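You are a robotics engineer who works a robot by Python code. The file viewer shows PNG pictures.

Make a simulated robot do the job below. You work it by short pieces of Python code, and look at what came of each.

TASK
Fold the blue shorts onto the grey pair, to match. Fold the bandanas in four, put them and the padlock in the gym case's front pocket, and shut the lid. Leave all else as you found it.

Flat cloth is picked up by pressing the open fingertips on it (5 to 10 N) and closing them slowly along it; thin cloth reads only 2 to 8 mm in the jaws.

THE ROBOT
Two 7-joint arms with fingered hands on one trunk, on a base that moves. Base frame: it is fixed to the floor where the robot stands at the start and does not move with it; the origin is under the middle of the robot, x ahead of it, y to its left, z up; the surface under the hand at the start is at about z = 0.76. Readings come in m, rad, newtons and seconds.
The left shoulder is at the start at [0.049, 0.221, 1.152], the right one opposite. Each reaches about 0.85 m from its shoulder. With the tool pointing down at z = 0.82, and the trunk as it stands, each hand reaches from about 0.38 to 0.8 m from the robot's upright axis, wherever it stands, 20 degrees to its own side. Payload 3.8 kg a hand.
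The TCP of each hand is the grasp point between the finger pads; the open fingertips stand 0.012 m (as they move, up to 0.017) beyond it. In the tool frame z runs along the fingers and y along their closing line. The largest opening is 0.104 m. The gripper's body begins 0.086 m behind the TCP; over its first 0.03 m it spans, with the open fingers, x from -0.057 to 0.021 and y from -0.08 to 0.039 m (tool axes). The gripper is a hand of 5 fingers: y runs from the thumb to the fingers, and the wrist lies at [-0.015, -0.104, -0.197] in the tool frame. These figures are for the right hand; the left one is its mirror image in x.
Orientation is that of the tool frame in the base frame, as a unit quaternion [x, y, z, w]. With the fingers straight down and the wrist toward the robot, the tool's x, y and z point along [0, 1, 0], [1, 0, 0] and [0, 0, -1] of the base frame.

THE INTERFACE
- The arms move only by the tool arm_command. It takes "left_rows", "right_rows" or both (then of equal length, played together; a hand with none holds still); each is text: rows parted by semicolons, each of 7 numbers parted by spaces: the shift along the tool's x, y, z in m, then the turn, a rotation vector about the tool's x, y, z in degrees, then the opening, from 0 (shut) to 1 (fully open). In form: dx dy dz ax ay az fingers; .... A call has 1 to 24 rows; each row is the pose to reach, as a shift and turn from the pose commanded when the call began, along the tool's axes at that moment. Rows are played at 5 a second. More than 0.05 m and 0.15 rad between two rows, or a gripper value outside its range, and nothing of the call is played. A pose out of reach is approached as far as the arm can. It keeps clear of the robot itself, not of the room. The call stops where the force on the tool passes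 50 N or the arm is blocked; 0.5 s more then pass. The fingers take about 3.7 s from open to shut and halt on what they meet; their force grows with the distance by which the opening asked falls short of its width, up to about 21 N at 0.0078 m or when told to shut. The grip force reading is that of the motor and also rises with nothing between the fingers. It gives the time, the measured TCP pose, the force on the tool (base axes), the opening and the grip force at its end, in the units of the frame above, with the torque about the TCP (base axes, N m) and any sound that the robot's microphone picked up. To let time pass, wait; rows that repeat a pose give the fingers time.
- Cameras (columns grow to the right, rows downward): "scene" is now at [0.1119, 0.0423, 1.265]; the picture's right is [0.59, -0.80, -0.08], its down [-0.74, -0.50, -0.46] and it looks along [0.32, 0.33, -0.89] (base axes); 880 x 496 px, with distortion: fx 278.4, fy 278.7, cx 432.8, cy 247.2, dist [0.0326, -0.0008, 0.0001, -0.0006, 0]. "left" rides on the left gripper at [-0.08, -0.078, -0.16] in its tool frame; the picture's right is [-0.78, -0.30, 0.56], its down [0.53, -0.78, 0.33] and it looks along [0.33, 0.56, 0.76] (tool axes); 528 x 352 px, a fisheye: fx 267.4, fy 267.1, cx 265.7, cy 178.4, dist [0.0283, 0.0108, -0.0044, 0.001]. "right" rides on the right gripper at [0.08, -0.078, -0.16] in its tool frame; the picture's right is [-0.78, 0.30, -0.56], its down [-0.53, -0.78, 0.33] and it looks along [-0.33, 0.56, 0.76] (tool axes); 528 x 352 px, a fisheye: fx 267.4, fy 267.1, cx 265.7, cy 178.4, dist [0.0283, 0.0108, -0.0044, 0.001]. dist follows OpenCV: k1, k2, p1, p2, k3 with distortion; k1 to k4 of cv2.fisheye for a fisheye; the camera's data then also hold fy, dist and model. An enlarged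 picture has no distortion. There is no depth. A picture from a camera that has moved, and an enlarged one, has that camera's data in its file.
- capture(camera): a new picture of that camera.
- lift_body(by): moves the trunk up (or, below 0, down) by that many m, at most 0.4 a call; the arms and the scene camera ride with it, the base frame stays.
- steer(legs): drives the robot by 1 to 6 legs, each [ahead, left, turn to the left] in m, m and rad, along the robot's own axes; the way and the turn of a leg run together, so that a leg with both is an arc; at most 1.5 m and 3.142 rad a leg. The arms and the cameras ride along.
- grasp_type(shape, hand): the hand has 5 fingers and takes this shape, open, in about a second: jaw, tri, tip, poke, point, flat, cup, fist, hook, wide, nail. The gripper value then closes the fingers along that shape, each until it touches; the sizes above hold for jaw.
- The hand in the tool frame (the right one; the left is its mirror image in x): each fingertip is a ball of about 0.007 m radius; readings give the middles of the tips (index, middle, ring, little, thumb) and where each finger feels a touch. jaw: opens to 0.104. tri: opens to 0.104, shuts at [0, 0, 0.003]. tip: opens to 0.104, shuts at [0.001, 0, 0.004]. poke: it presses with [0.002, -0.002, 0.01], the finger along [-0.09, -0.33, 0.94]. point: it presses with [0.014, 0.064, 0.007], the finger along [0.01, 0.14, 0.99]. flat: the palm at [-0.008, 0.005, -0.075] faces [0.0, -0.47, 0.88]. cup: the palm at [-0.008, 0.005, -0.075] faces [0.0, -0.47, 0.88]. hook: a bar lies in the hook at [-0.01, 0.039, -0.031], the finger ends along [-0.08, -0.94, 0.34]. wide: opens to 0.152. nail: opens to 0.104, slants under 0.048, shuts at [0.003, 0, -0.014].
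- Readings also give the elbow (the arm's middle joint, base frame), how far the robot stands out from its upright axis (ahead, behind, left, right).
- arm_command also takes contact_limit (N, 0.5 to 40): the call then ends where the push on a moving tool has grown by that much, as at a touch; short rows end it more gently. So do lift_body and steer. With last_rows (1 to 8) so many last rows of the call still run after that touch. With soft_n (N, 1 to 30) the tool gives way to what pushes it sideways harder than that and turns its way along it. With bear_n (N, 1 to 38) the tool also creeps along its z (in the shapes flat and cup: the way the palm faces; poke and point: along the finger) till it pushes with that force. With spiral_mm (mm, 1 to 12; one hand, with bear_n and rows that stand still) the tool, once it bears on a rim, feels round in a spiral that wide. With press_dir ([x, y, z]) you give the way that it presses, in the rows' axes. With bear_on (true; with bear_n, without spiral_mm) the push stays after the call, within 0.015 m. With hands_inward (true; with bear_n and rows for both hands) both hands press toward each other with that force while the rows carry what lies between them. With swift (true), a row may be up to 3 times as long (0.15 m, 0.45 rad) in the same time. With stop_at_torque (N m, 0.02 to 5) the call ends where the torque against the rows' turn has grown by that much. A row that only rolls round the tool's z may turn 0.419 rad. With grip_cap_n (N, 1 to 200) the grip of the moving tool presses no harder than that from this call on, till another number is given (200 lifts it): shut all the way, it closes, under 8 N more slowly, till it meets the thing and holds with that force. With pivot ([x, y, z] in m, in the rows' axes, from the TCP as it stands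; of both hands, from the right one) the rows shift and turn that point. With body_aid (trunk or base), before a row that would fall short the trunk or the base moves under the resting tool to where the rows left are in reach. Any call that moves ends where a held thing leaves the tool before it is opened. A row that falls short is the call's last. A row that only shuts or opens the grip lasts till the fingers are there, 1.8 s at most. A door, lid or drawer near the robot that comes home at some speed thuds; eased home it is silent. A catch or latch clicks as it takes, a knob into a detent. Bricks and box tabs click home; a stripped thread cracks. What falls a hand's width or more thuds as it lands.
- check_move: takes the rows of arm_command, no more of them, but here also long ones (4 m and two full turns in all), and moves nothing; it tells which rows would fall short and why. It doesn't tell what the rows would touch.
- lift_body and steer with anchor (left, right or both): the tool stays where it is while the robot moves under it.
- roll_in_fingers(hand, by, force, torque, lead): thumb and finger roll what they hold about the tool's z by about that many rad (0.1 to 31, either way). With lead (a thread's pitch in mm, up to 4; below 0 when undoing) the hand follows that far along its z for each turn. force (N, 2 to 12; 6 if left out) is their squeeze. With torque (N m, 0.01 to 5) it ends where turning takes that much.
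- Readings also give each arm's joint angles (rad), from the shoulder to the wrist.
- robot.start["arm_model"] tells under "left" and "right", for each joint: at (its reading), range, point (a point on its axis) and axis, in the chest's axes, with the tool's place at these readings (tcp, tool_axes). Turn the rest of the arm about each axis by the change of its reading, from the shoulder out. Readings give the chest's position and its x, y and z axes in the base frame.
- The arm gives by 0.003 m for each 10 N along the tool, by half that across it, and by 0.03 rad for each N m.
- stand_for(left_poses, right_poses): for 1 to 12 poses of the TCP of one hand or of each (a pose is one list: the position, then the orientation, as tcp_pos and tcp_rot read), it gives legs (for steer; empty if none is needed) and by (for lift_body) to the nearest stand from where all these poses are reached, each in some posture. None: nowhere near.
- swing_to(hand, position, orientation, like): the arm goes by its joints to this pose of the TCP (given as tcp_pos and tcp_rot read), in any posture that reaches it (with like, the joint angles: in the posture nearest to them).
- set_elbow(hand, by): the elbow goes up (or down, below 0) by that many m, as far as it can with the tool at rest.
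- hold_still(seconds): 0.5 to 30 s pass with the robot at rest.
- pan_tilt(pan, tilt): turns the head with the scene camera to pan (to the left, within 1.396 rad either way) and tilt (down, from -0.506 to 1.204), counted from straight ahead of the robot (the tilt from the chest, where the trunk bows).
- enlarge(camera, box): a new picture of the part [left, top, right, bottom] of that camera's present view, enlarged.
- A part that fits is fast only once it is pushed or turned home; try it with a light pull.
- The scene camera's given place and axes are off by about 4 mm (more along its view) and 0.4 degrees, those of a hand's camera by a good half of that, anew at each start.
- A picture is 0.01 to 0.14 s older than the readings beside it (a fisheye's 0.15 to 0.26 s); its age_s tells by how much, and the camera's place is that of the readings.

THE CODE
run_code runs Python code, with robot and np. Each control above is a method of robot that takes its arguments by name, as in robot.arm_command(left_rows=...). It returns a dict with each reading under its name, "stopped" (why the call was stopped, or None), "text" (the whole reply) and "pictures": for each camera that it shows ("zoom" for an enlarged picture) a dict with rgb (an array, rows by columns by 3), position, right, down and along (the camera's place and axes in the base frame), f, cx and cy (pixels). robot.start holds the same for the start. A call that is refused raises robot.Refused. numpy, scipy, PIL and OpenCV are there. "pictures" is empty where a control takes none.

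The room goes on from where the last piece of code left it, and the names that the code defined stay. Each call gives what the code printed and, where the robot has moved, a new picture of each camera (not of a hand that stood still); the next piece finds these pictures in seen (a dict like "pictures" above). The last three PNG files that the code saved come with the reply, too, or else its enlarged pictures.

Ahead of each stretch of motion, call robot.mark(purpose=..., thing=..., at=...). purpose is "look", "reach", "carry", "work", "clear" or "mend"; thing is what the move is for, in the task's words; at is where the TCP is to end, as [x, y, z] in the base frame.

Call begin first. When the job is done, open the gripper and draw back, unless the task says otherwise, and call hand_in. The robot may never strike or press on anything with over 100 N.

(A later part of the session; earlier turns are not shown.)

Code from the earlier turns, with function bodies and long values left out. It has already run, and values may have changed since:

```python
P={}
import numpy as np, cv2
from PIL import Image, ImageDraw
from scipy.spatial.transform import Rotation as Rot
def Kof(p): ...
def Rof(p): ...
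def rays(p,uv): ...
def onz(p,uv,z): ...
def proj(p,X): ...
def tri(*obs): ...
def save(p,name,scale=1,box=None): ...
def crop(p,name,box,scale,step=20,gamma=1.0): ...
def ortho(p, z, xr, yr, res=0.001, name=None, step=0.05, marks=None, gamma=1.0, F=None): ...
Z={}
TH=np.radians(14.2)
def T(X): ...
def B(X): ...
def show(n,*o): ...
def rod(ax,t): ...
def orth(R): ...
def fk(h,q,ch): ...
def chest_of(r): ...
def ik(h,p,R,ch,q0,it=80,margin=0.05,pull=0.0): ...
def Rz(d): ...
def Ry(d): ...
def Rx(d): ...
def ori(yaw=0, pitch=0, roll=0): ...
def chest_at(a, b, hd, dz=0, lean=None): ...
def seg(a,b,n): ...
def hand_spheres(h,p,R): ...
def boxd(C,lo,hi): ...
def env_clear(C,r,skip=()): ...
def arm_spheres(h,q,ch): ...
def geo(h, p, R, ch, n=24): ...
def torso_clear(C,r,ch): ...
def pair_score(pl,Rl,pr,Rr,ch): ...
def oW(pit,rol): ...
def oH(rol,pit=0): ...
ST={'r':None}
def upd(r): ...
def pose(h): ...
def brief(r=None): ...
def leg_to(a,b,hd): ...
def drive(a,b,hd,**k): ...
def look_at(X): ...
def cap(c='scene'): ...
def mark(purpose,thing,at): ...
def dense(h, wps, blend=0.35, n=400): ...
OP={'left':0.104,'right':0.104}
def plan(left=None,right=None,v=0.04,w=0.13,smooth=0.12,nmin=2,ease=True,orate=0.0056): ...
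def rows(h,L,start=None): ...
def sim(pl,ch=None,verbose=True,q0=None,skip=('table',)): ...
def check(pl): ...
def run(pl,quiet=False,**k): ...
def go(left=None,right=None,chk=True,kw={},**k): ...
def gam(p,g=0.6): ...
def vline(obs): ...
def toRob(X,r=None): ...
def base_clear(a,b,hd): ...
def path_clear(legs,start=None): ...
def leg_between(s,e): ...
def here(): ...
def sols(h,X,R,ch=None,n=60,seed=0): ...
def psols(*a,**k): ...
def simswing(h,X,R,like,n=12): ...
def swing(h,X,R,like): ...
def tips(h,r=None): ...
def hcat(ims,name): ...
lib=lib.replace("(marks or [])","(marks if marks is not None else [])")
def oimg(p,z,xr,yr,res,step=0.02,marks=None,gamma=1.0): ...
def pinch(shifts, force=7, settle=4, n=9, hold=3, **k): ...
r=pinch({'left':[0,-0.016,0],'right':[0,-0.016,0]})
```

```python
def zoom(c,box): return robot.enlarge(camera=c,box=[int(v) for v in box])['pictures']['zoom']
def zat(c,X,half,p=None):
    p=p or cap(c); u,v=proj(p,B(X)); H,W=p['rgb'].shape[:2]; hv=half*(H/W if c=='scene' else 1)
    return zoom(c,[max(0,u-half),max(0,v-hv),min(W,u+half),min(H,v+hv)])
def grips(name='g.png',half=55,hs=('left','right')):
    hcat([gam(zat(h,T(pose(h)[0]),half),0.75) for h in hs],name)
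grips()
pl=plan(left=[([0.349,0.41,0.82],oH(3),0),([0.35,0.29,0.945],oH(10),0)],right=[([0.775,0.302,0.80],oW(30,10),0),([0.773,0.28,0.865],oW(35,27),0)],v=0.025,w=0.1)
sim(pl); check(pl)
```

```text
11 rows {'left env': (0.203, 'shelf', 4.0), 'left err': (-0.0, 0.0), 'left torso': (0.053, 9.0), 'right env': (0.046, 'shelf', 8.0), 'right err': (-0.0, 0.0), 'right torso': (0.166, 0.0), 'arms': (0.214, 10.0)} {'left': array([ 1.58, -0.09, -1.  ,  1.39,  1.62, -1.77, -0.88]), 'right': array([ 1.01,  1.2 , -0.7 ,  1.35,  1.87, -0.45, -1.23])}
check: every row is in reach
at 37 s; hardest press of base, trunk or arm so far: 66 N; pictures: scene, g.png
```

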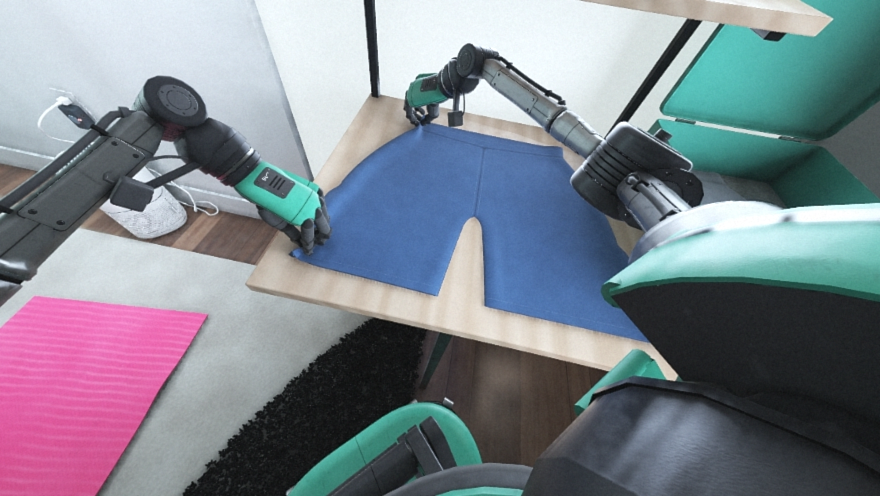

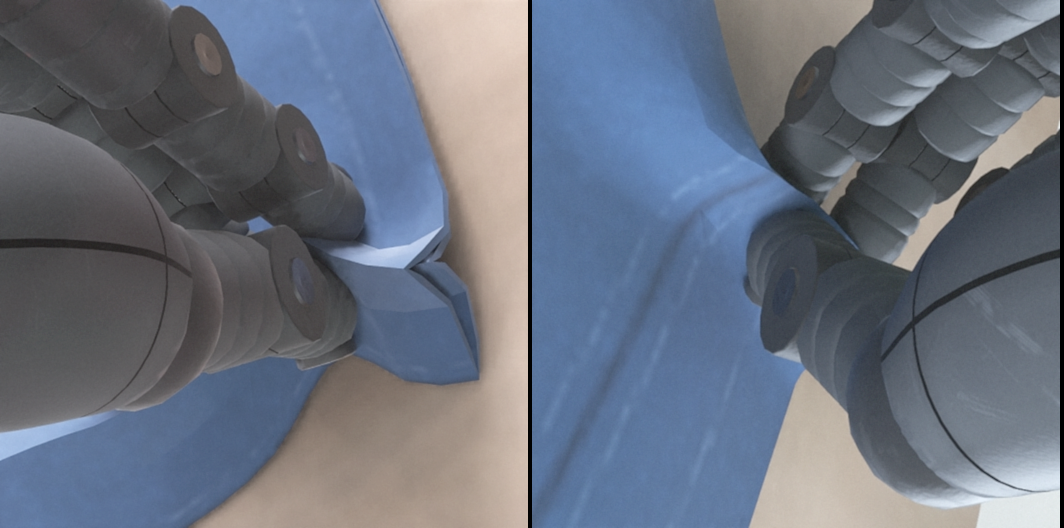

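```python
mark('work','fold the blue shorts lengthwise',[0.773,0.28,0.865])
r=run(pl)
```

```text
t 40.1 stopped: None
  left T [0.3504 0.2914 0.9404] z [-0.01  0.17 -0.98] y [-0.01 -0.98 -0.17] F [ 0.1  0.1 -0.4] open 0.0 grip 20.8 elbow [0.07 0.57 1.07] q [ 1.88  0.04 -1.36  1.39  2.01 -1.48 -0.96]
  right T [0.7743 0.2799 0.8607] z [ 0.57  0.38 -0.73] y [-0.01  0.89  0.45] F [1.2 0.2 1.5] open 0.0074 grip 9.2 elbow [ 0.41 -0.06  0.98] q [ 1.02  1.2  -0.71  1.34  1.91 -0.46 -1.27]
  robot T [-0.058  0.166] hd 44.2 chest z 1.0657 lean 13.5
  > left joints allow a turn about the tool's z of: [0.524, -2.618]
  > right joints allow a turn about the tool's z of: [0.349, -2.269]
  > hardest press of base, trunk or arm so far: 66 N
  > stops so far: 1
at 40 s; hardest press of base, trunk or arm so far: 66 N; pictures: scene, right, left
```

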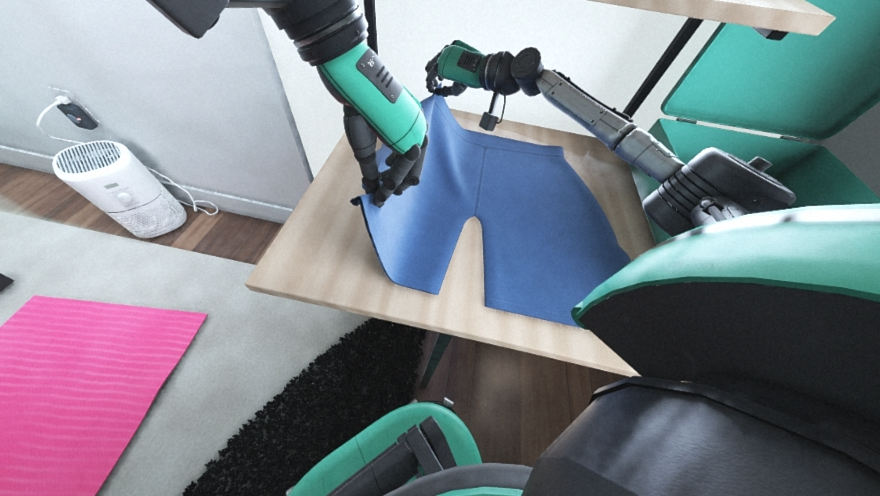

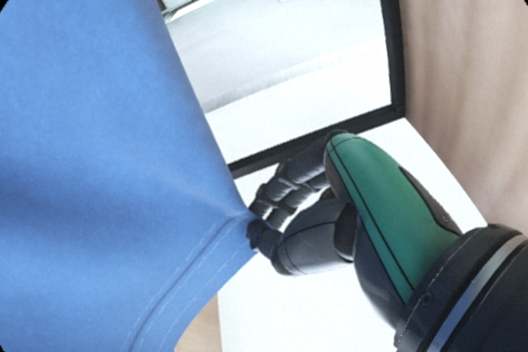

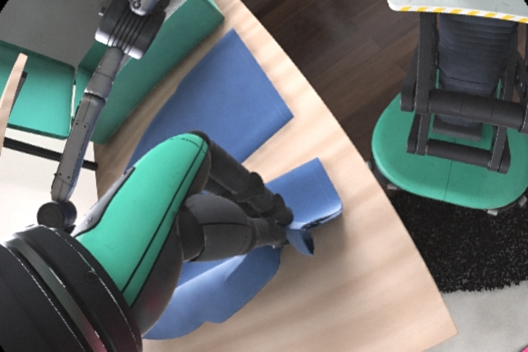

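```python
def shifted(ch,d): return (ch[0]+B(d),ch[1])
for D in (0.1,0.2,0.245):
    ch_=shifted(chest_of(ST['r']),[0,-D,0])
    print(D,[env_clear(*arm_spheres(h,ST['r'][h+'_joint angles'],ch_)) for h in ('left','right')])
s=here(); l=[leg_between(s,s+[0,-0.245,0])]; print(l,path_clear(l))
mark('work','fold the blue shorts lengthwise',[0.774,0.035,0.861])
r=upd(robot.steer(legs=l)); brief()
```

```text
0.1 [(np.float64(0.1834354861833201), 'table'), (np.float64(0.024593577240336888), 'caseL')]
0.2 [(np.float64(0.1834354861833201), 'table'), (np.float64(0.04185859414434948), 'caseL')]
0.245 [(np.float64(0.1834354861833201), 'table'), (np.float64(0.03226244773069683), 'brR')]
[[-0.1709, -0.1755, 0.0]] ([array([0.034, 0.042, 0.05 , 0.059, 0.073, 0.088, 0.104, 0.119, 0.135, 0.151, 0.034])], (np.float64(-0.058), np.float64(-0.079), np.float64(44.2)))
t 43.4 stopped: None
  left T [0.35   0.0525 0.9383] z [-0.01  0.17 -0.99] y [-0.01 -0.99 -0.17] F [ 0.1  0.2 -0.4] open 0.0 grip 21.2 elbow [0.09 0.29 1.08] q [ 1.93 -0.12 -1.38  1.29  2.   -1.49 -0.9 ]
  right T [0.7734 0.0415 0.8596] z [ 0.56  0.37 -0.74] y [-0.    0.9   0.44] F [1.7 0.4 1.6] open 0.0067 grip 10.1 elbow [ 0.4  -0.31  0.97] q [ 0.86  1.23 -0.54  1.3   2.11 -0.51 -1.45]
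  robot T [-0.059 -0.079] hd 43.8 chest z 1.0605 lean 15.0
  > hardest press of base, trunk or arm so far: 66 N
  > stops so far: 1
at 44 s; hardest press of base, trunk or arm so far: 66 N; pictures: scene, right, left
```

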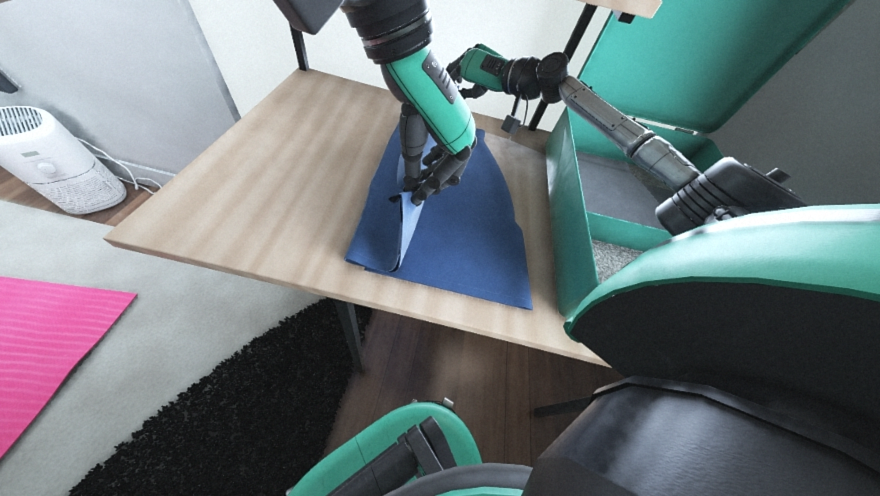

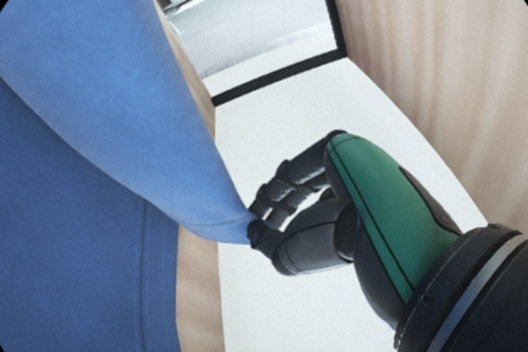

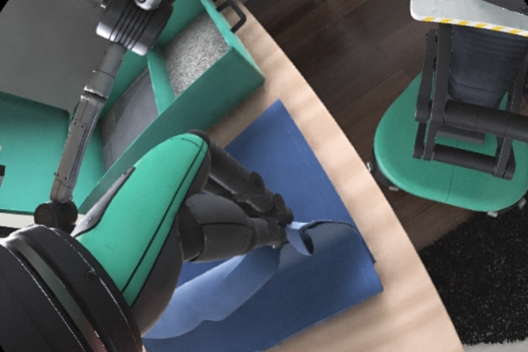

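```python
P['g']=cap()
hcat([oimg(P['g'],0.765,(0.25,0.9),(-0.25,0.3),0.001,step=0.05),oimg(cap('left'),0.765,(0.25,0.9),(-0.25,0.3),0.001,step=0.05),oimg(cap('right'),0.765,(0.25,0.9),(-0.25,0.3),0.001,step=0.05)],'c1.png')
pl=plan(left=[([0.352,-0.04,0.90],oH(10),0),([0.352,-0.125,0.80],oH(8),0)],right=[([0.773,0.02,0.84],oW(35,22),0),([0.773,-0.008,0.80],oW(33,10),0)],v=0.02,w=0.1)
sim(pl); check(pl)
```

```text
14 rows {'left env': (0.077, 'caseL', 11.0), 'left err': (-0.072, 13.0), 'left torso': (0.014, 7.0), 'right env': (0.034, 'brR', 0.0), 'right err': (-0.0002, 6.0), 'right torso': (0.196, 0.0), 'arms': (0.106, 11.0)} {'left': array([ 1.58, -0.35, -1.5 ,  1.27,  1.57, -1.22, -0.61]), 'right': array([ 0.91,  1.28, -0.68,  1.28,  1.88, -0.61, -1.35])}
check: left hand would fall short: row 10, 11, 12, 13, 14 (row 10: joint 2 at its end (1 is at the shoulder); short by 0.003 m and 0.0 rad; no clear posture reaches the last pose from here; it does with the base -0.071 m ahead and -0.071 to the left; it does with the tool turned by [0.07, -0.244, -0.035] rad about the base axes; with body_aid the robot looks for a place from which the rows are in reach)
at 44 s; hardest press of base, trunk or arm so far: 66 N; pictures: scene, c1.png
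```

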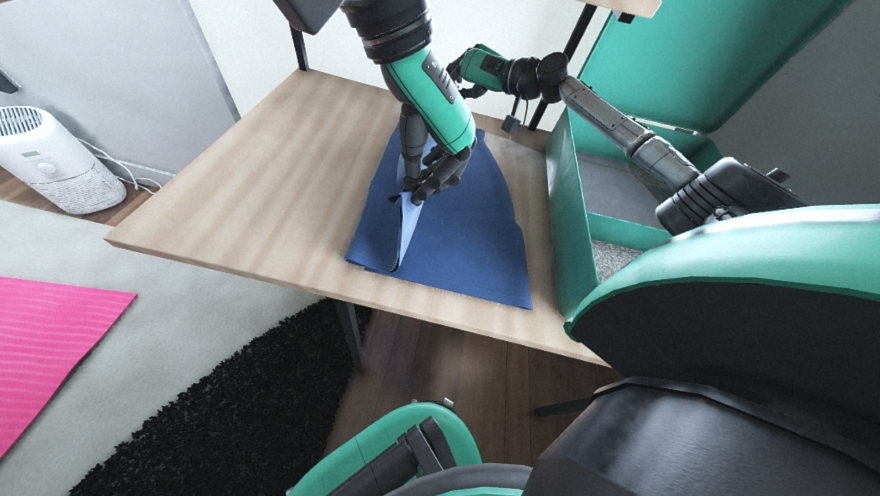

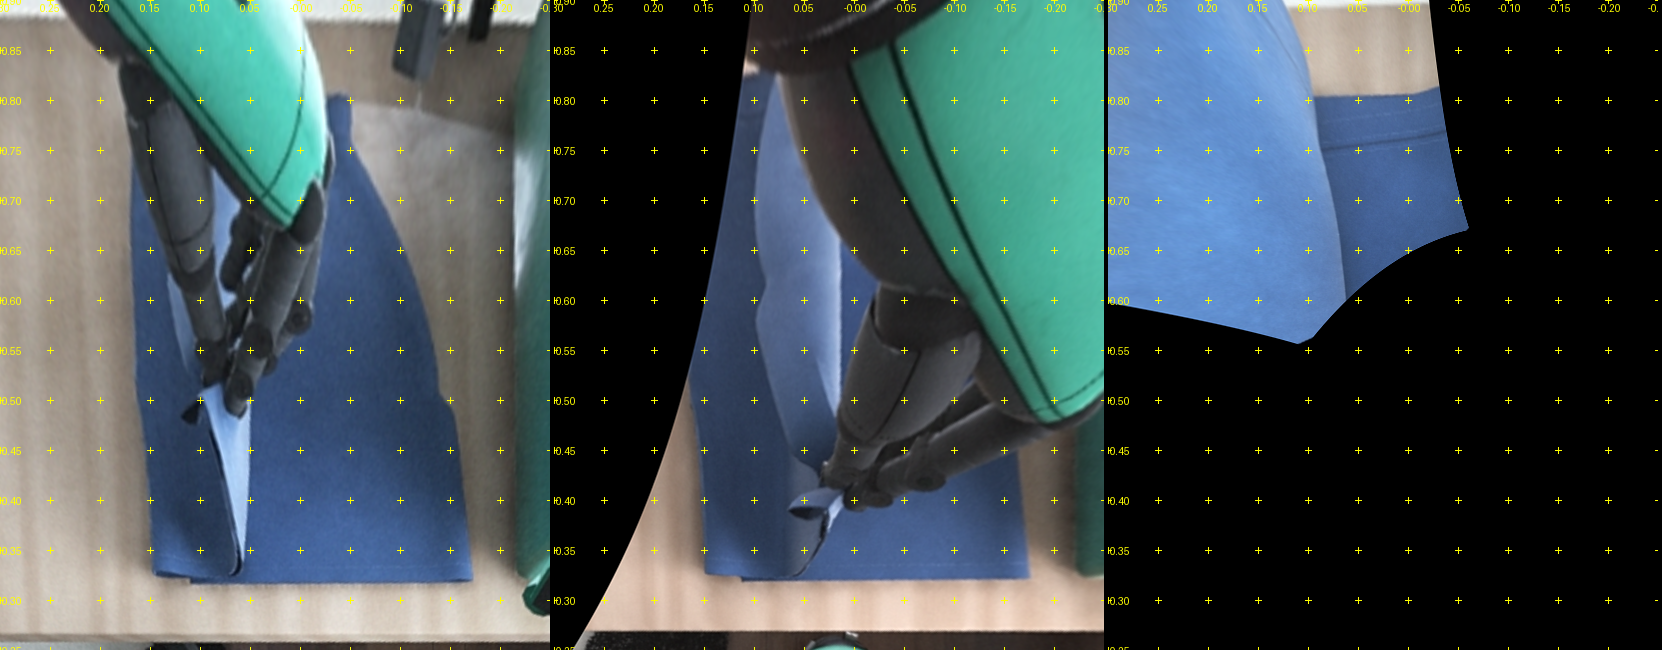

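```python
for pit,rol in [(15,5),(22,5),(25,0),(30,0)]:
    pl=plan(left=[([0.352,-0.05,0.895],oH(8,pit*0.6),0),([0.35,-0.14,0.797],oH(rol,pit),0)],right=[([0.773,0.02,0.84],oW(35,22),0),([0.773,-0.01,0.80],oW(33,10),0)],v=0.02,w=0.1)
    print(pit,rol); sim(pl); check(pl)
```

```text
15 5
15 rows {'left env': (0.03, 'caseL', 12.0), 'left err': (-0.0197, 14.0), 'left torso': (0.018, 11.0), 'right env': (0.034, 'brR', 0.0), 'right err': (-0.0002, 7.0), 'right torso': (0.196, 0.0), 'arms': (0.081, 12.0)} {'left': array([ 1.46, -0.35, -1.49,  1.46,  1.3 , -1.13, -0.65]), 'right': array([ 0.91,  1.28, -0.68,  1.28,  1.89, -0.61, -1.35])}
check: every row is in reach
22 5
15 rows {'left env': (0.018, 'caseL', 14.0), 'left err': (-0.0, 0.0), 'left torso': (0.019, 13.0), 'right env': (0.034, 'brR', 0.0), 'right err': (-0.0002, 7.0), 'right torso': (0.196, 0.0), 'arms': (0.066, 14.0)} {'left': array([ 1.78, -0.35, -1.7 ,  1.55,  1.46, -0.8 , -0.56]), 'right': array([ 0.91,  1.28, -0.68,  1.28,  1.89, -0.61, -1.35])}
check: every row is in reach
25 0
15 rows {'left env': (0.025, 'caseL', 14.0), 'left err': (-0.0, 0.0), 'left torso': (0.027, 13.0), 'right env': (0.034, 'brR', 0.0), 'right err': (-0.0002, 7.0), 'right torso': (0.196, 0.0), 'arms': (0.08, 14.0)} {'left': array([ 1.73, -0.28, -1.71,  1.61,  1.39, -0.71, -0.54]), 'right': array([ 0.91,  1.28, -0.68,  1.28,  1.89, -0.61, -1.35])}
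check: every row is in reach
30 0
15 rows {'left env': (0.025, 'caseL', 14.0), 'left err': (-0.0, 0.0), 'left torso': (0.03, 13.0), 'right env': (0.034, 'brR', 0.0), 'right err': (-0.0002, 7.0), 'right torso': (0.196, 0.0), 'arms': (0.076, 14.0)} {'left': array([ 1.74, -0.26, -1.73,  1.68,  1.23, -0.66, -0.44]), 'right': array([ 0.91,  1.28, -0.68,  1.28,  1.89, -0.61, -1.35])}
check: every row is in reach
at 44 s; hardest press of base, trunk or arm so far: 66 N; pictures: scene
```

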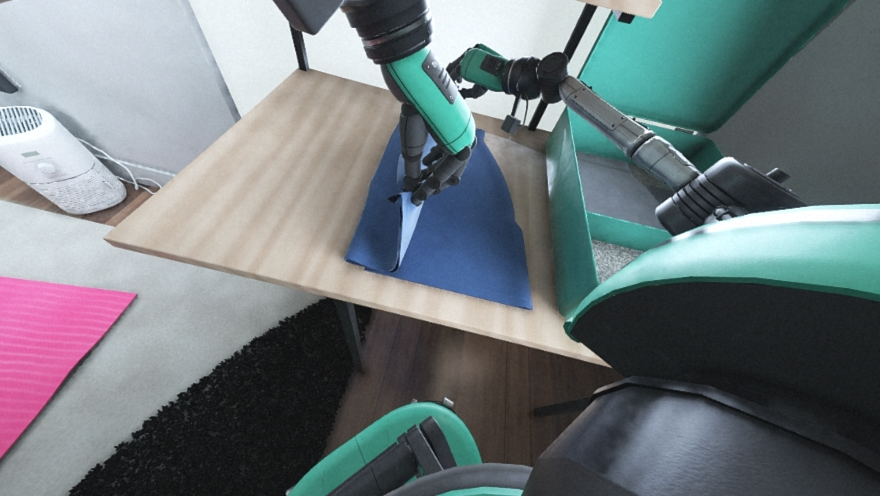

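```python
pl=plan(left=[([0.352,-0.05,0.885],oH(8,11),0),([0.35,-0.12,0.795],oH(3,18),0)],right=[([0.773,0.024,0.835],oW(35,22),0),([0.773,0.003,0.797],oW(33,12),0)],v=0.02,w=0.1)
if check(pl):
    mark('work','fold the blue shorts lengthwise',[0.773,0.003,0.797]); r=run(pl)
    hcat([oimg(cap(c),0.77,(0.25,0.9),(-0.25,0.3),0.001,step=0.05) for c in ('scene','left')],'c1.png')
    grips(half=90)
```

```text
check: every row is in reach
t 47.2 stopped: None
  left T [ 0.3504 -0.1202  0.7944] z [ 0.31  0.05 -0.95] y [ 0.   -1.   -0.05] F [2.4 2.2 0.5] open 0.0 grip 21.2 elbow [0.11 0.24 1.  ] q [ 1.63 -0.29 -1.61  1.52  1.46 -0.93 -0.66]
  right T [0.7726 0.0028 0.7976] z [ 0.55  0.17 -0.82] y [0.   0.98 0.21] F [-0.7 -0.3  1.8] open 0.0057 grip 18.8 elbow [ 0.4  -0.32  0.98] q [ 0.9   1.26 -0.67  1.27  1.9  -0.58 -1.36]
  robot T [-0.059 -0.079] hd 43.8 chest z 1.0609 lean 14.9
  > left joints allow a turn about the tool's z of: [0.349, -1.047]
  > right joints allow a turn about the tool's z of: [0.175, -2.094]
  > hardest press of base, trunk or arm so far: 66 N
  > stops so far: 1
at 48 s; hardest press of base, trunk or arm so far: 66 N; pictures: scene, right, left, c1.png, g.png
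```

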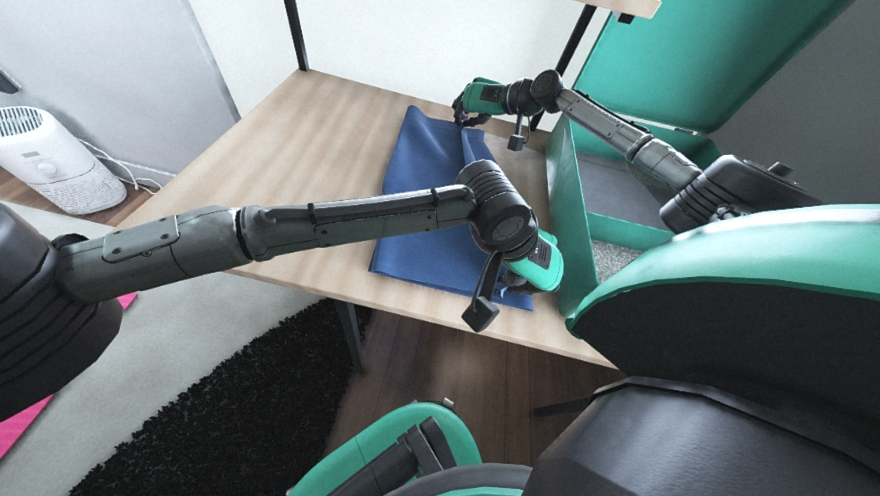

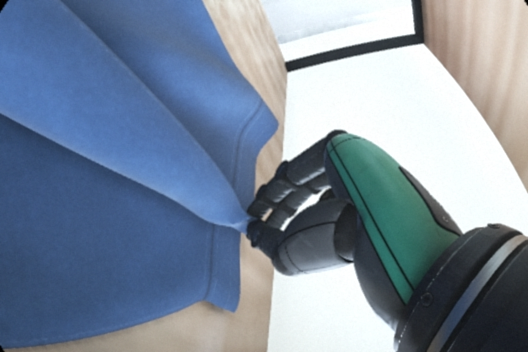

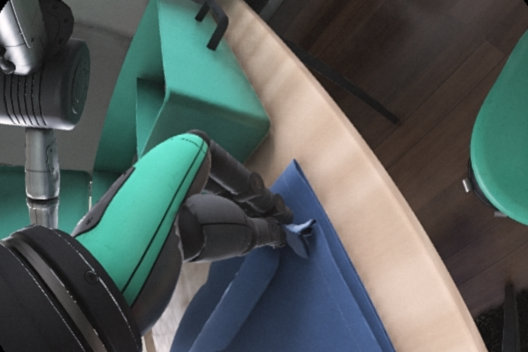

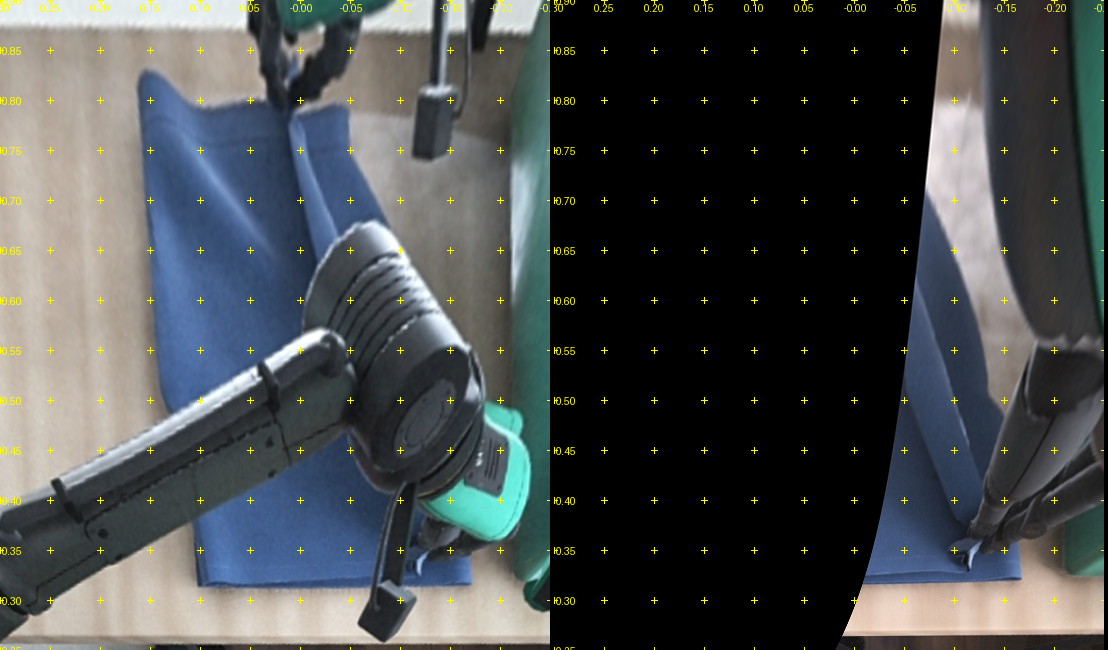

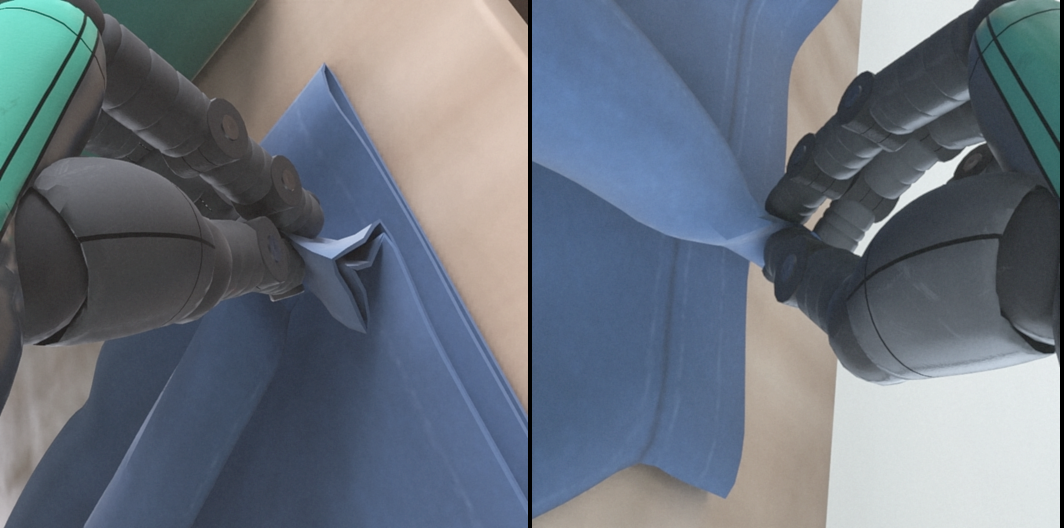

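```python
pl=plan(left=[([0.353,-0.134,0.789],oH(-3,18),0.034)],right=[([0.771,-0.014,0.789],oW(33,12),0.036)],v=0.02,w=0.1)
if check(pl):
    mark('clear','blue shorts',[0.771,-0.014,0.789]); r=run(pl)
    grips(half=110)
```

```text
check: every row is in reach
t 51.2 stopped: None
  left T [ 0.3516 -0.1368  0.7912] z [ 0.31 -0.05 -0.95] y [ 0.   -1.    0.05] F [-0.4  0.1  0.3] open 0.0327 grip 0.1 elbow [0.11 0.24 0.98] q [ 1.56 -0.28 -1.6   1.52  1.47 -0.86 -0.7 ]
  right T [ 0.7722 -0.0166  0.7904] z [ 0.54  0.18 -0.82] y [-0.    0.98  0.21] F [1.5 0.2 2. ] open 0.0366 grip 0.0 elbow [ 0.4  -0.32  0.98] q [ 0.83  1.28 -0.62  1.26  1.99 -0.59 -1.45]
  robot T [-0.059 -0.079] hd 43.8 chest z 1.0607 lean 14.9
  > left joints allow a turn about the tool's z of: [0.349, -1.222]
  > right joints allow a turn about the tool's z of: [0.349, -2.094]
  > hardest press of base, trunk or arm so far: 66 N
  > stops so far: 1
at 51 s; hardest press of base, trunk or arm so far: 66 N; pictures: scene, right, left, g.png
```

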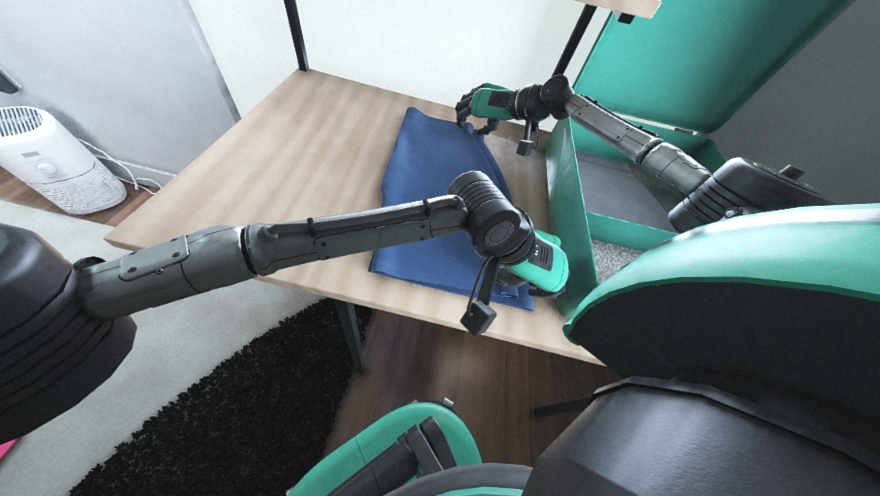

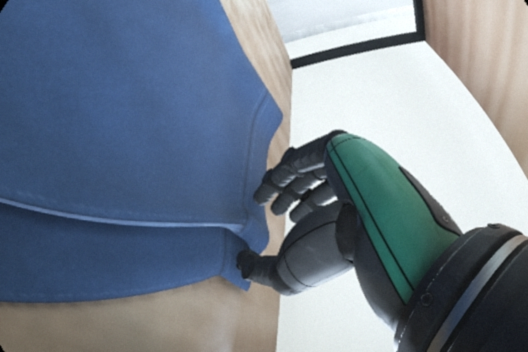

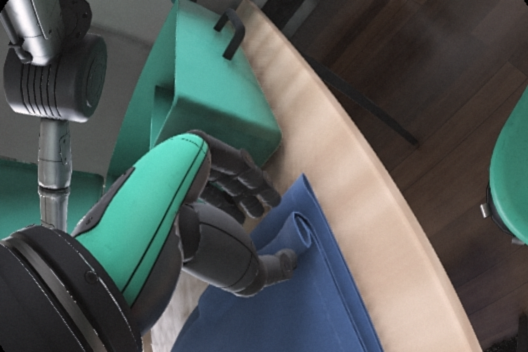

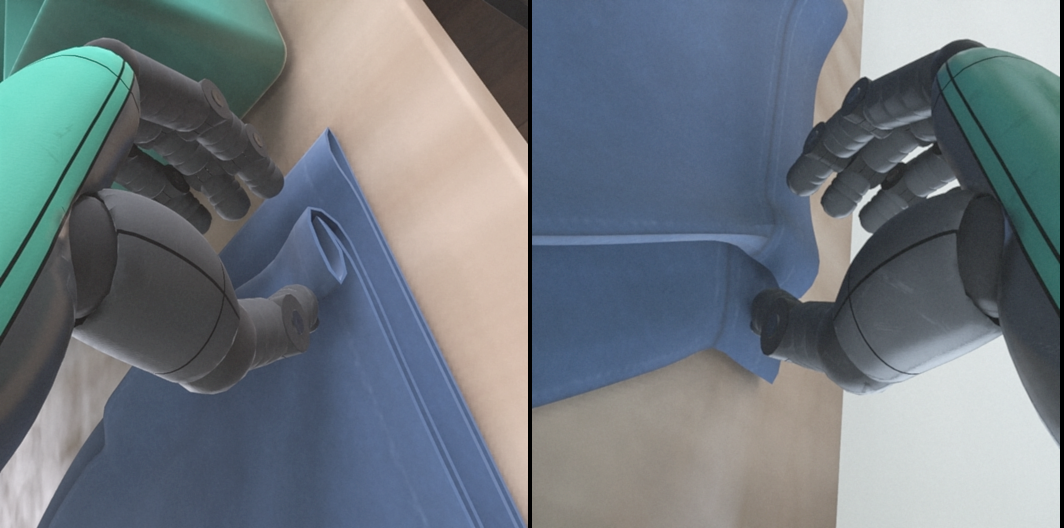

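```python
print(tips('left'),tips('right'))
hcat([oimg(cap('left'),0.768,(0.28,0.5),(-0.24,-0.02),0.0004,marks=tips('left'),gamma=0.7),oimg(cap('right'),0.768,(0.6,0.85),(-0.13,0.18),0.00045,marks=tips('right'),gamma=0.7)],'c1.png')
z=zat('scene',[0.72,0.03,0.77],70); save(gam(z,0.7),'c2.png',1.3)
z=zoom('right',[60,140,300,310]); save(gam(z,0.7),'c3.png',1.6)
```

```text
[[ 0.3469 -0.1608  0.7866]
 [ 0.3628 -0.16    0.7916]
 [ 0.3793 -0.1604  0.801 ]
 [ 0.3888 -0.1628  0.8169]
 [ 0.3526 -0.1121  0.7868]] [[ 0.769   0.0094  0.7893]
 [ 0.784   0.0069  0.7988]
 [ 0.7958  0.0063  0.8107]
 [ 0.802   0.0025  0.8288]
 [ 0.7734 -0.0419  0.7827]]
at 51 s; hardest press of base, trunk or arm so far: 66 N; pictures: c1.png, c2.png, c3.png
```

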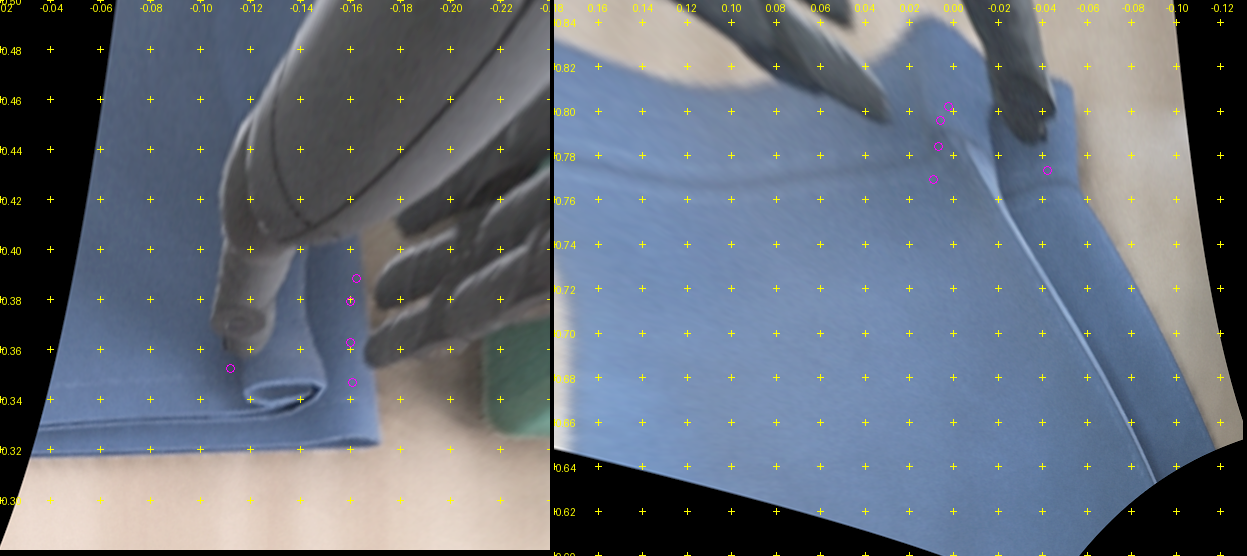

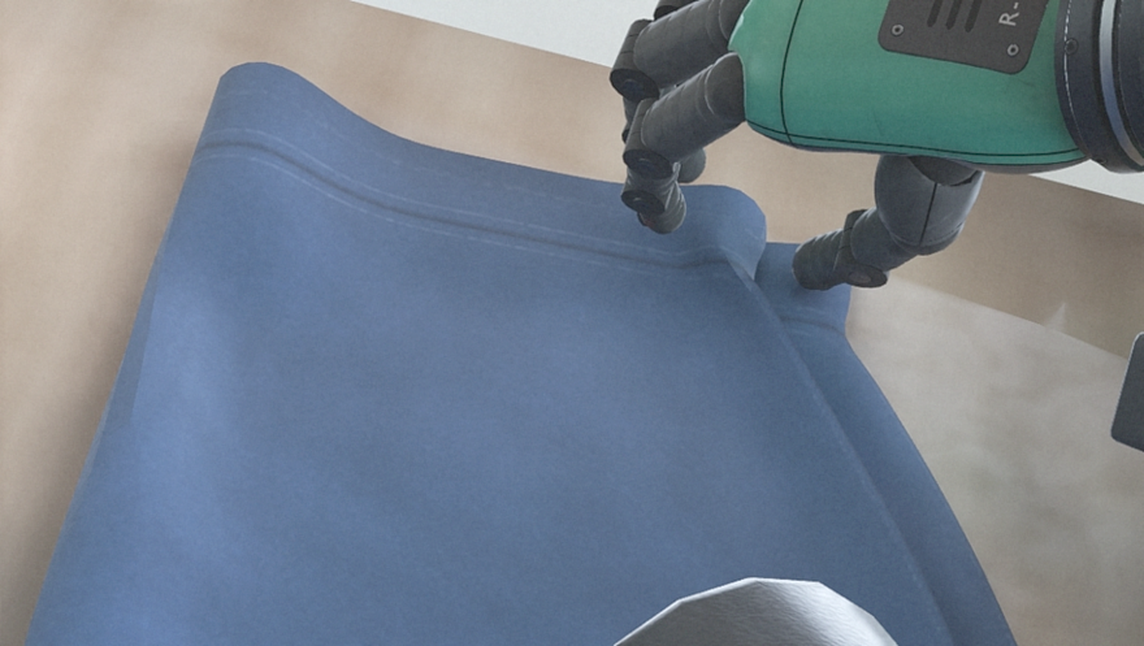

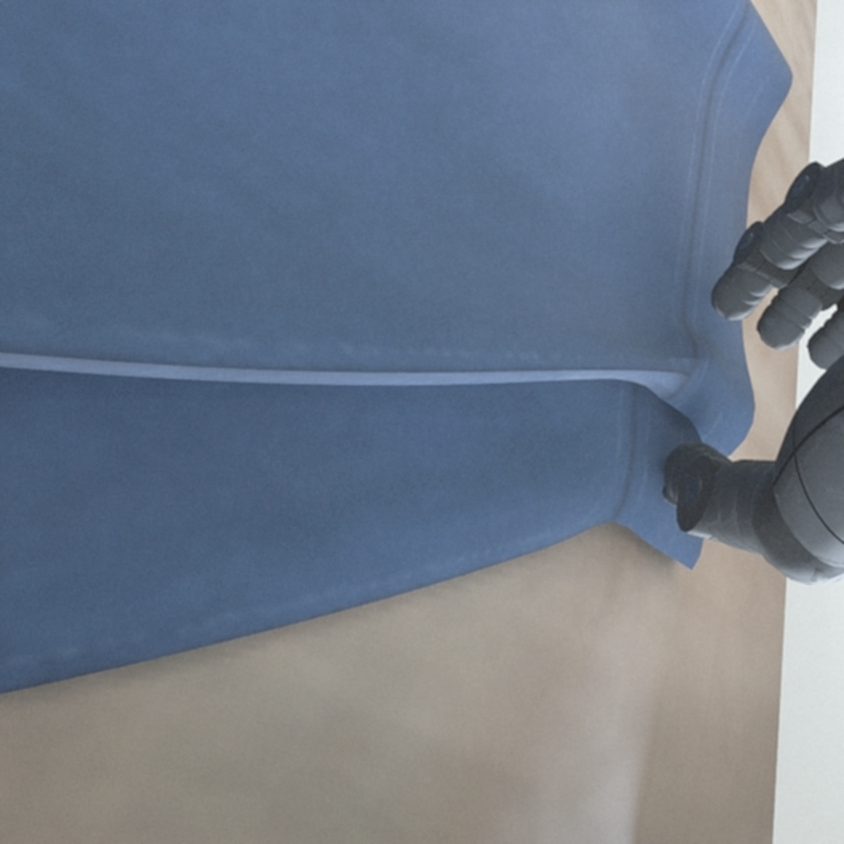

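```python
pl=plan(left=[([0.35,-0.138,0.786],oH(-14,18),0.028),([0.35,-0.163,0.787],oH(-22,18),0.024),([0.36,-0.16,0.82],oH(-18,16),0.03),([0.43,0.13,0.90],ori(-20,5),0.06)],
        right=[([0.772,-0.018,0.797],oW(33,12),0.038),([0.765,-0.02,0.812],oW(35,12),0.04),([0.74,-0.022,0.82],oW(36,12),0.045),([0.55,-0.09,0.88],ori(35,12),0.06)],v=[0.015,0.015,0.025,0.04],w=0.12)
q=sim(pl); check(pl)
ch0=chest_of(ST['r'])
for t in np.linspace(0,1,6):
    s=here()*(1-t)+np.array([0.0,-0.22,0])*t
    Rr=Rz(np.degrees(TH)+s[2]); ch_=(B([s[0],s[1],0])+Rr@np.array([0.035,0,1.061]),Rr@Ry(14.9))
    q=sim({h:[L[-1]] for h,L in pl.items()},ch=ch_,q0=q)
l=[leg_between(here(),np.array([0.0,-0.22,0]))]; print(path_clear(l))
```

```text
18 rows {'left env': (0.022, 'caseL', 4.0), 'left err': (-0.0, 0.0), 'left torso': (0.03, 0.0), 'right env': (0.022, 'caseL', 0.0), 'right err': (-0.0122, 17.0), 'right torso': (0.145, 14.0), 'arms': (0.061, 10.0)} {'left': array([ 1.79,  0.17, -1.42,  1.58,  1.3 , -1.01,  0.34]), 'right': array([ 0.51,  2.52, -0.82,  2.36,  2.81,  0.15, -0.54])}
check: every row is in reach
1 rows {'left env': (0.174, 'shelf', 0.0), 'left err': (-0.0002, 0.0), 'left torso': (0.079, 0.0), 'right env': (0.07, 'caseL', 0.0), 'right err': (-0.0112, 0.0), 'right torso': (0.146, 0.0), 'arms': (0.152, 0.0)} {'left': array([ 1.79,  0.17, -1.42,  1.55,  1.31, -1.01,  0.31]), 'right': array([ 0.45,  2.52, -0.76,  2.33,  2.81,  0.16, -0.51])}
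1 rows {'left env': (0.174, 'shelf', 0.0), 'left err': (-0.0, 0.0), 'left torso': (0.117, 0.0), 'right env': (0.061, 'caseL', 0.0), 'right err': (-0.0269, 0.0), 'right torso': (0.141, 0.0), 'arms': (0.168, 0.0)} {'left': array([ 1.77,  0.48, -1.4 ,  1.76,  1.3 , -1.02,  0.36]), 'right': array([ 0.16,  2.52, -0.38,  2.27,  2.81,  0.21, -0.39])}
1 rows {'left env': (0.174, 'shelf', 0.0), 'left err': (-0.0, 0.0), 'left torso': (0.153, 0.0), 'right env': (0.048, 'caseL', 0.0), 'right err': (-0.0506, 0.0), 'right torso': (0.137, 0.0), 'arms': (0.192, 0.0)} {'left': array([ 1.75,  0.8 , -1.38,  1.94,  1.32, -1.03,  0.38]), 'right': array([-0.09,  2.52, -0.05,  2.18,  2.81,  0.2 , -0.37])}
1 rows {'left env': (0.174, 'shelf', 0.0), 'left err': (-0.0, 0.0), 'left torso': (0.186, 0.0), 'right env': (0.032, 'caseL', 0.0), 'right err': (-0.0791, 0.0), 'right torso': (0.132, 0.0), 'arms': (0.221, 0.0)} {'left': array([ 1.72,  1.15, -1.34,  2.1 ,  1.37, -1.01,  0.34]), 'right': array([-0.33,  2.52,  0.27,  2.07,  2.81,  0.18, -0.41])}
1 rows {'left env': (0.174, 'shelf', 0.0), 'left err': (-0.0, 0.0), 'left torso': (0.194, 0.0), 'right env': (0.014, 'caseL', 0.0), 'right err': (-0.1131, 0.0), 'right torso': (0.129, 0.0), 'arms': (0.256, 0.0)} {'left': array([ 1.7 ,  1.52, -1.32,  2.22,  1.47, -0.96,  0.25]), 'right': array([-0.58,  2.52,  0.56,  2.  ,  2.81,  0.19, -0.54])}
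1 rows {'left env': (0.174, 'shelf', 0.0), 'left err': (-0.0, 0.0), 'left torso': (0.204, 0.0), 'right env': (-0.014, 'caseL', 0.0), 'right err': (-0.1537, 0.0), 'right torso': (0.13, 0.0), 'arms': (0.294, 0.0)} {'left': array([ 1.69,  1.9 , -1.33,  2.29,  1.63, -0.89,  0.07]), 'right': array([-0.86,  2.52,  0.85,  1.98,  2.81,  0.24, -0.74])}
([array([0.166, 0.168, 0.168, 0.166, 0.16 , 0.149, 0.135, 0.121, 0.11 , 0.1  , 0.096])], (np.float64(-0.0), np.float64(-0.22), np.float64(-0.0)))
at 51 s; hardest press of base, trunk or arm so far: 66 N; pictures: scene
```

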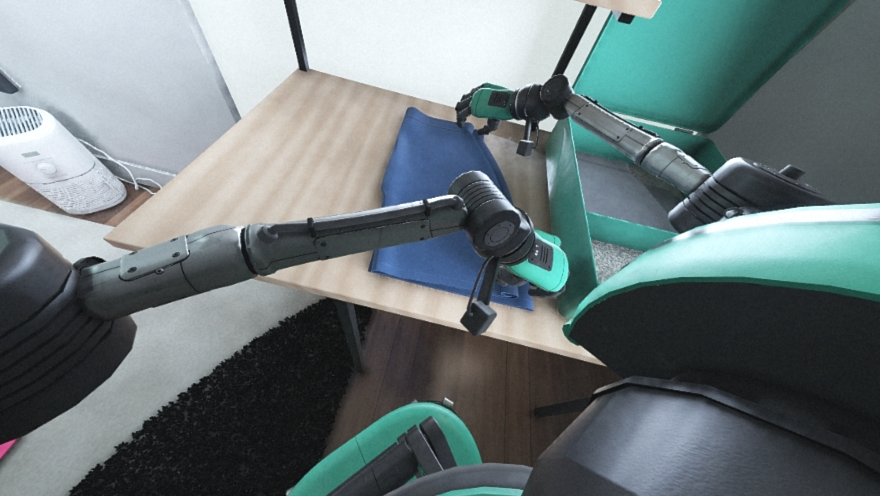

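```python
pl=plan(left=[([0.35,-0.138,0.786],oH(-14,18),0.028),([0.35,-0.163,0.787],oH(-22,18),0.024),([0.36,-0.16,0.82],oH(-18,16),0.03),([0.45,0.14,0.88],ori(-25,5),0.06)],
        right=[([0.772,-0.018,0.797],oW(33,12),0.038),([0.765,-0.02,0.812],oW(33,10),0.04),([0.75,-0.022,0.817],oW(32,8),0.045),([0.63,-0.05,0.83],ori(60,12),0.06)],v=[0.015,0.015,0.025,0.04],w=0.12)
q=sim(pl)
if check(pl):
    mark('clear','blue shorts',[0.63,-0.05,0.83]); r=run(pl)
    P['h']=cap()
    hcat([oimg(P['h'],0.77,(0.25,0.9),(-0.25,0.3),0.001,step=0.05)],'c1.png')
```

```text
17 rows {'left env': (0.021, 'caseL', 4.0), 'left err': (-0.0, 0.0), 'left torso': (0.03, 0.0), 'right env': (0.015, 'brR', 7.0), 'right err': (-0.0001, 2.0), 'right torso': (0.198, 0.0), 'arms': (0.097, 0.0)} {'left': array([ 1.76,  0.12, -1.44,  1.44,  1.4 , -0.96,  0.12]), 'right': array([ 0.76,  1.86, -0.83,  1.86,  2.14, -0.39, -0.51])}
check: every row is in reach
t 55.0 stopped: None
  left T [0.4504 0.1406 0.88  ] z [ 0.08 -0.04 -1.  ] y [ 0.9  -0.42  0.09] F [-0.2 -0.   0. ] open 0.0591 grip 0.0 elbow [0.05 0.35 1.04] q [ 1.79  0.13 -1.47  1.44  1.43 -0.92  0.13]
  right T [ 0.6298 -0.0498  0.8299] z [ 0.11  0.18 -0.98] y [0.49 0.85 0.21] F [ 0.8 -0.2  0.4] open 0.0587 grip 0.3 elbow [ 0.35 -0.39  1.12] q [ 0.76  1.86 -0.83  1.86  2.16 -0.38 -0.52]
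  robot T [-0.059 -0.079] hd 43.8 chest z 1.0608 lean 14.9
  > left joints allow a turn about the tool's z of: [1.047, -1.92]
  > right joints allow a turn about the tool's z of: [0.0, -2.793]
  > hardest press of base, trunk or arm so far: 66 N
  > stops so far: 1
at 55 s; hardest press of base, trunk or arm so far: 66 N; pictures: scene, right, left, c1.png
```

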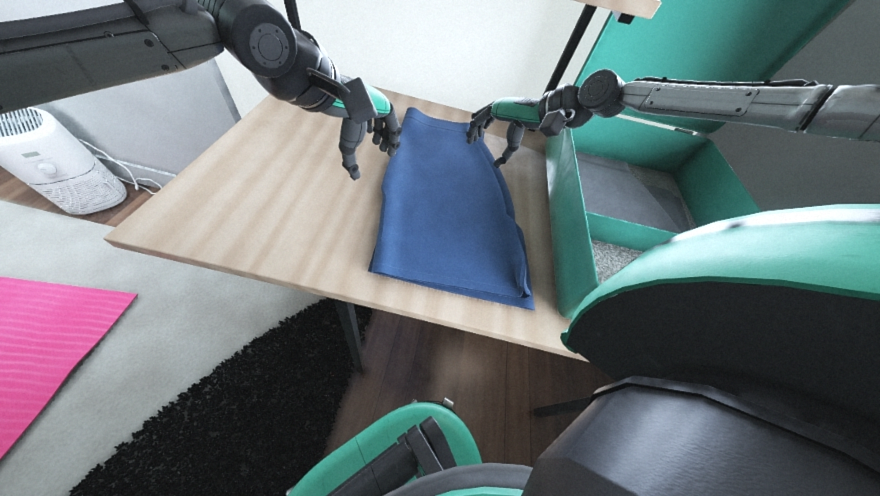

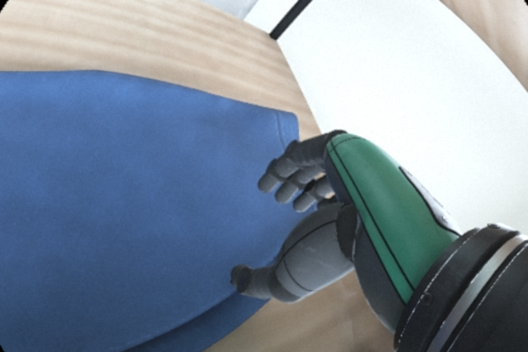

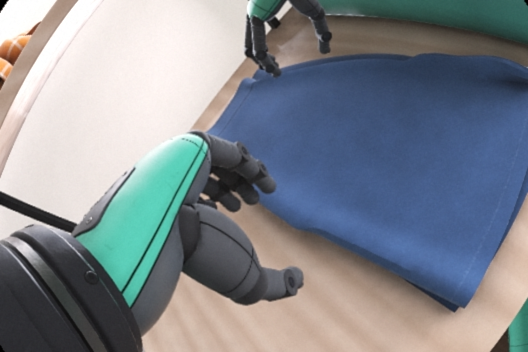

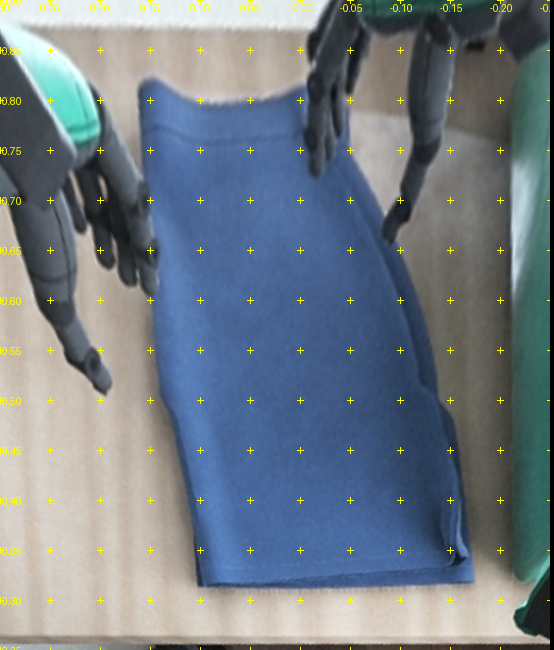

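```python
z=zat('scene',[0.65,-0.38,0.79],100); Z['grey2']=z; save(gam(z,0.55),'c2.png',1.4)
hcat([oimg(z,0.785,(0.45,0.85),(-0.6,-0.2),0.0005,step=0.05,gamma=0.55)],'c1.png')
```

```text
at 55 s; hardest press of base, trunk or arm so far: 66 N; pictures: c2.png, c1.png
```

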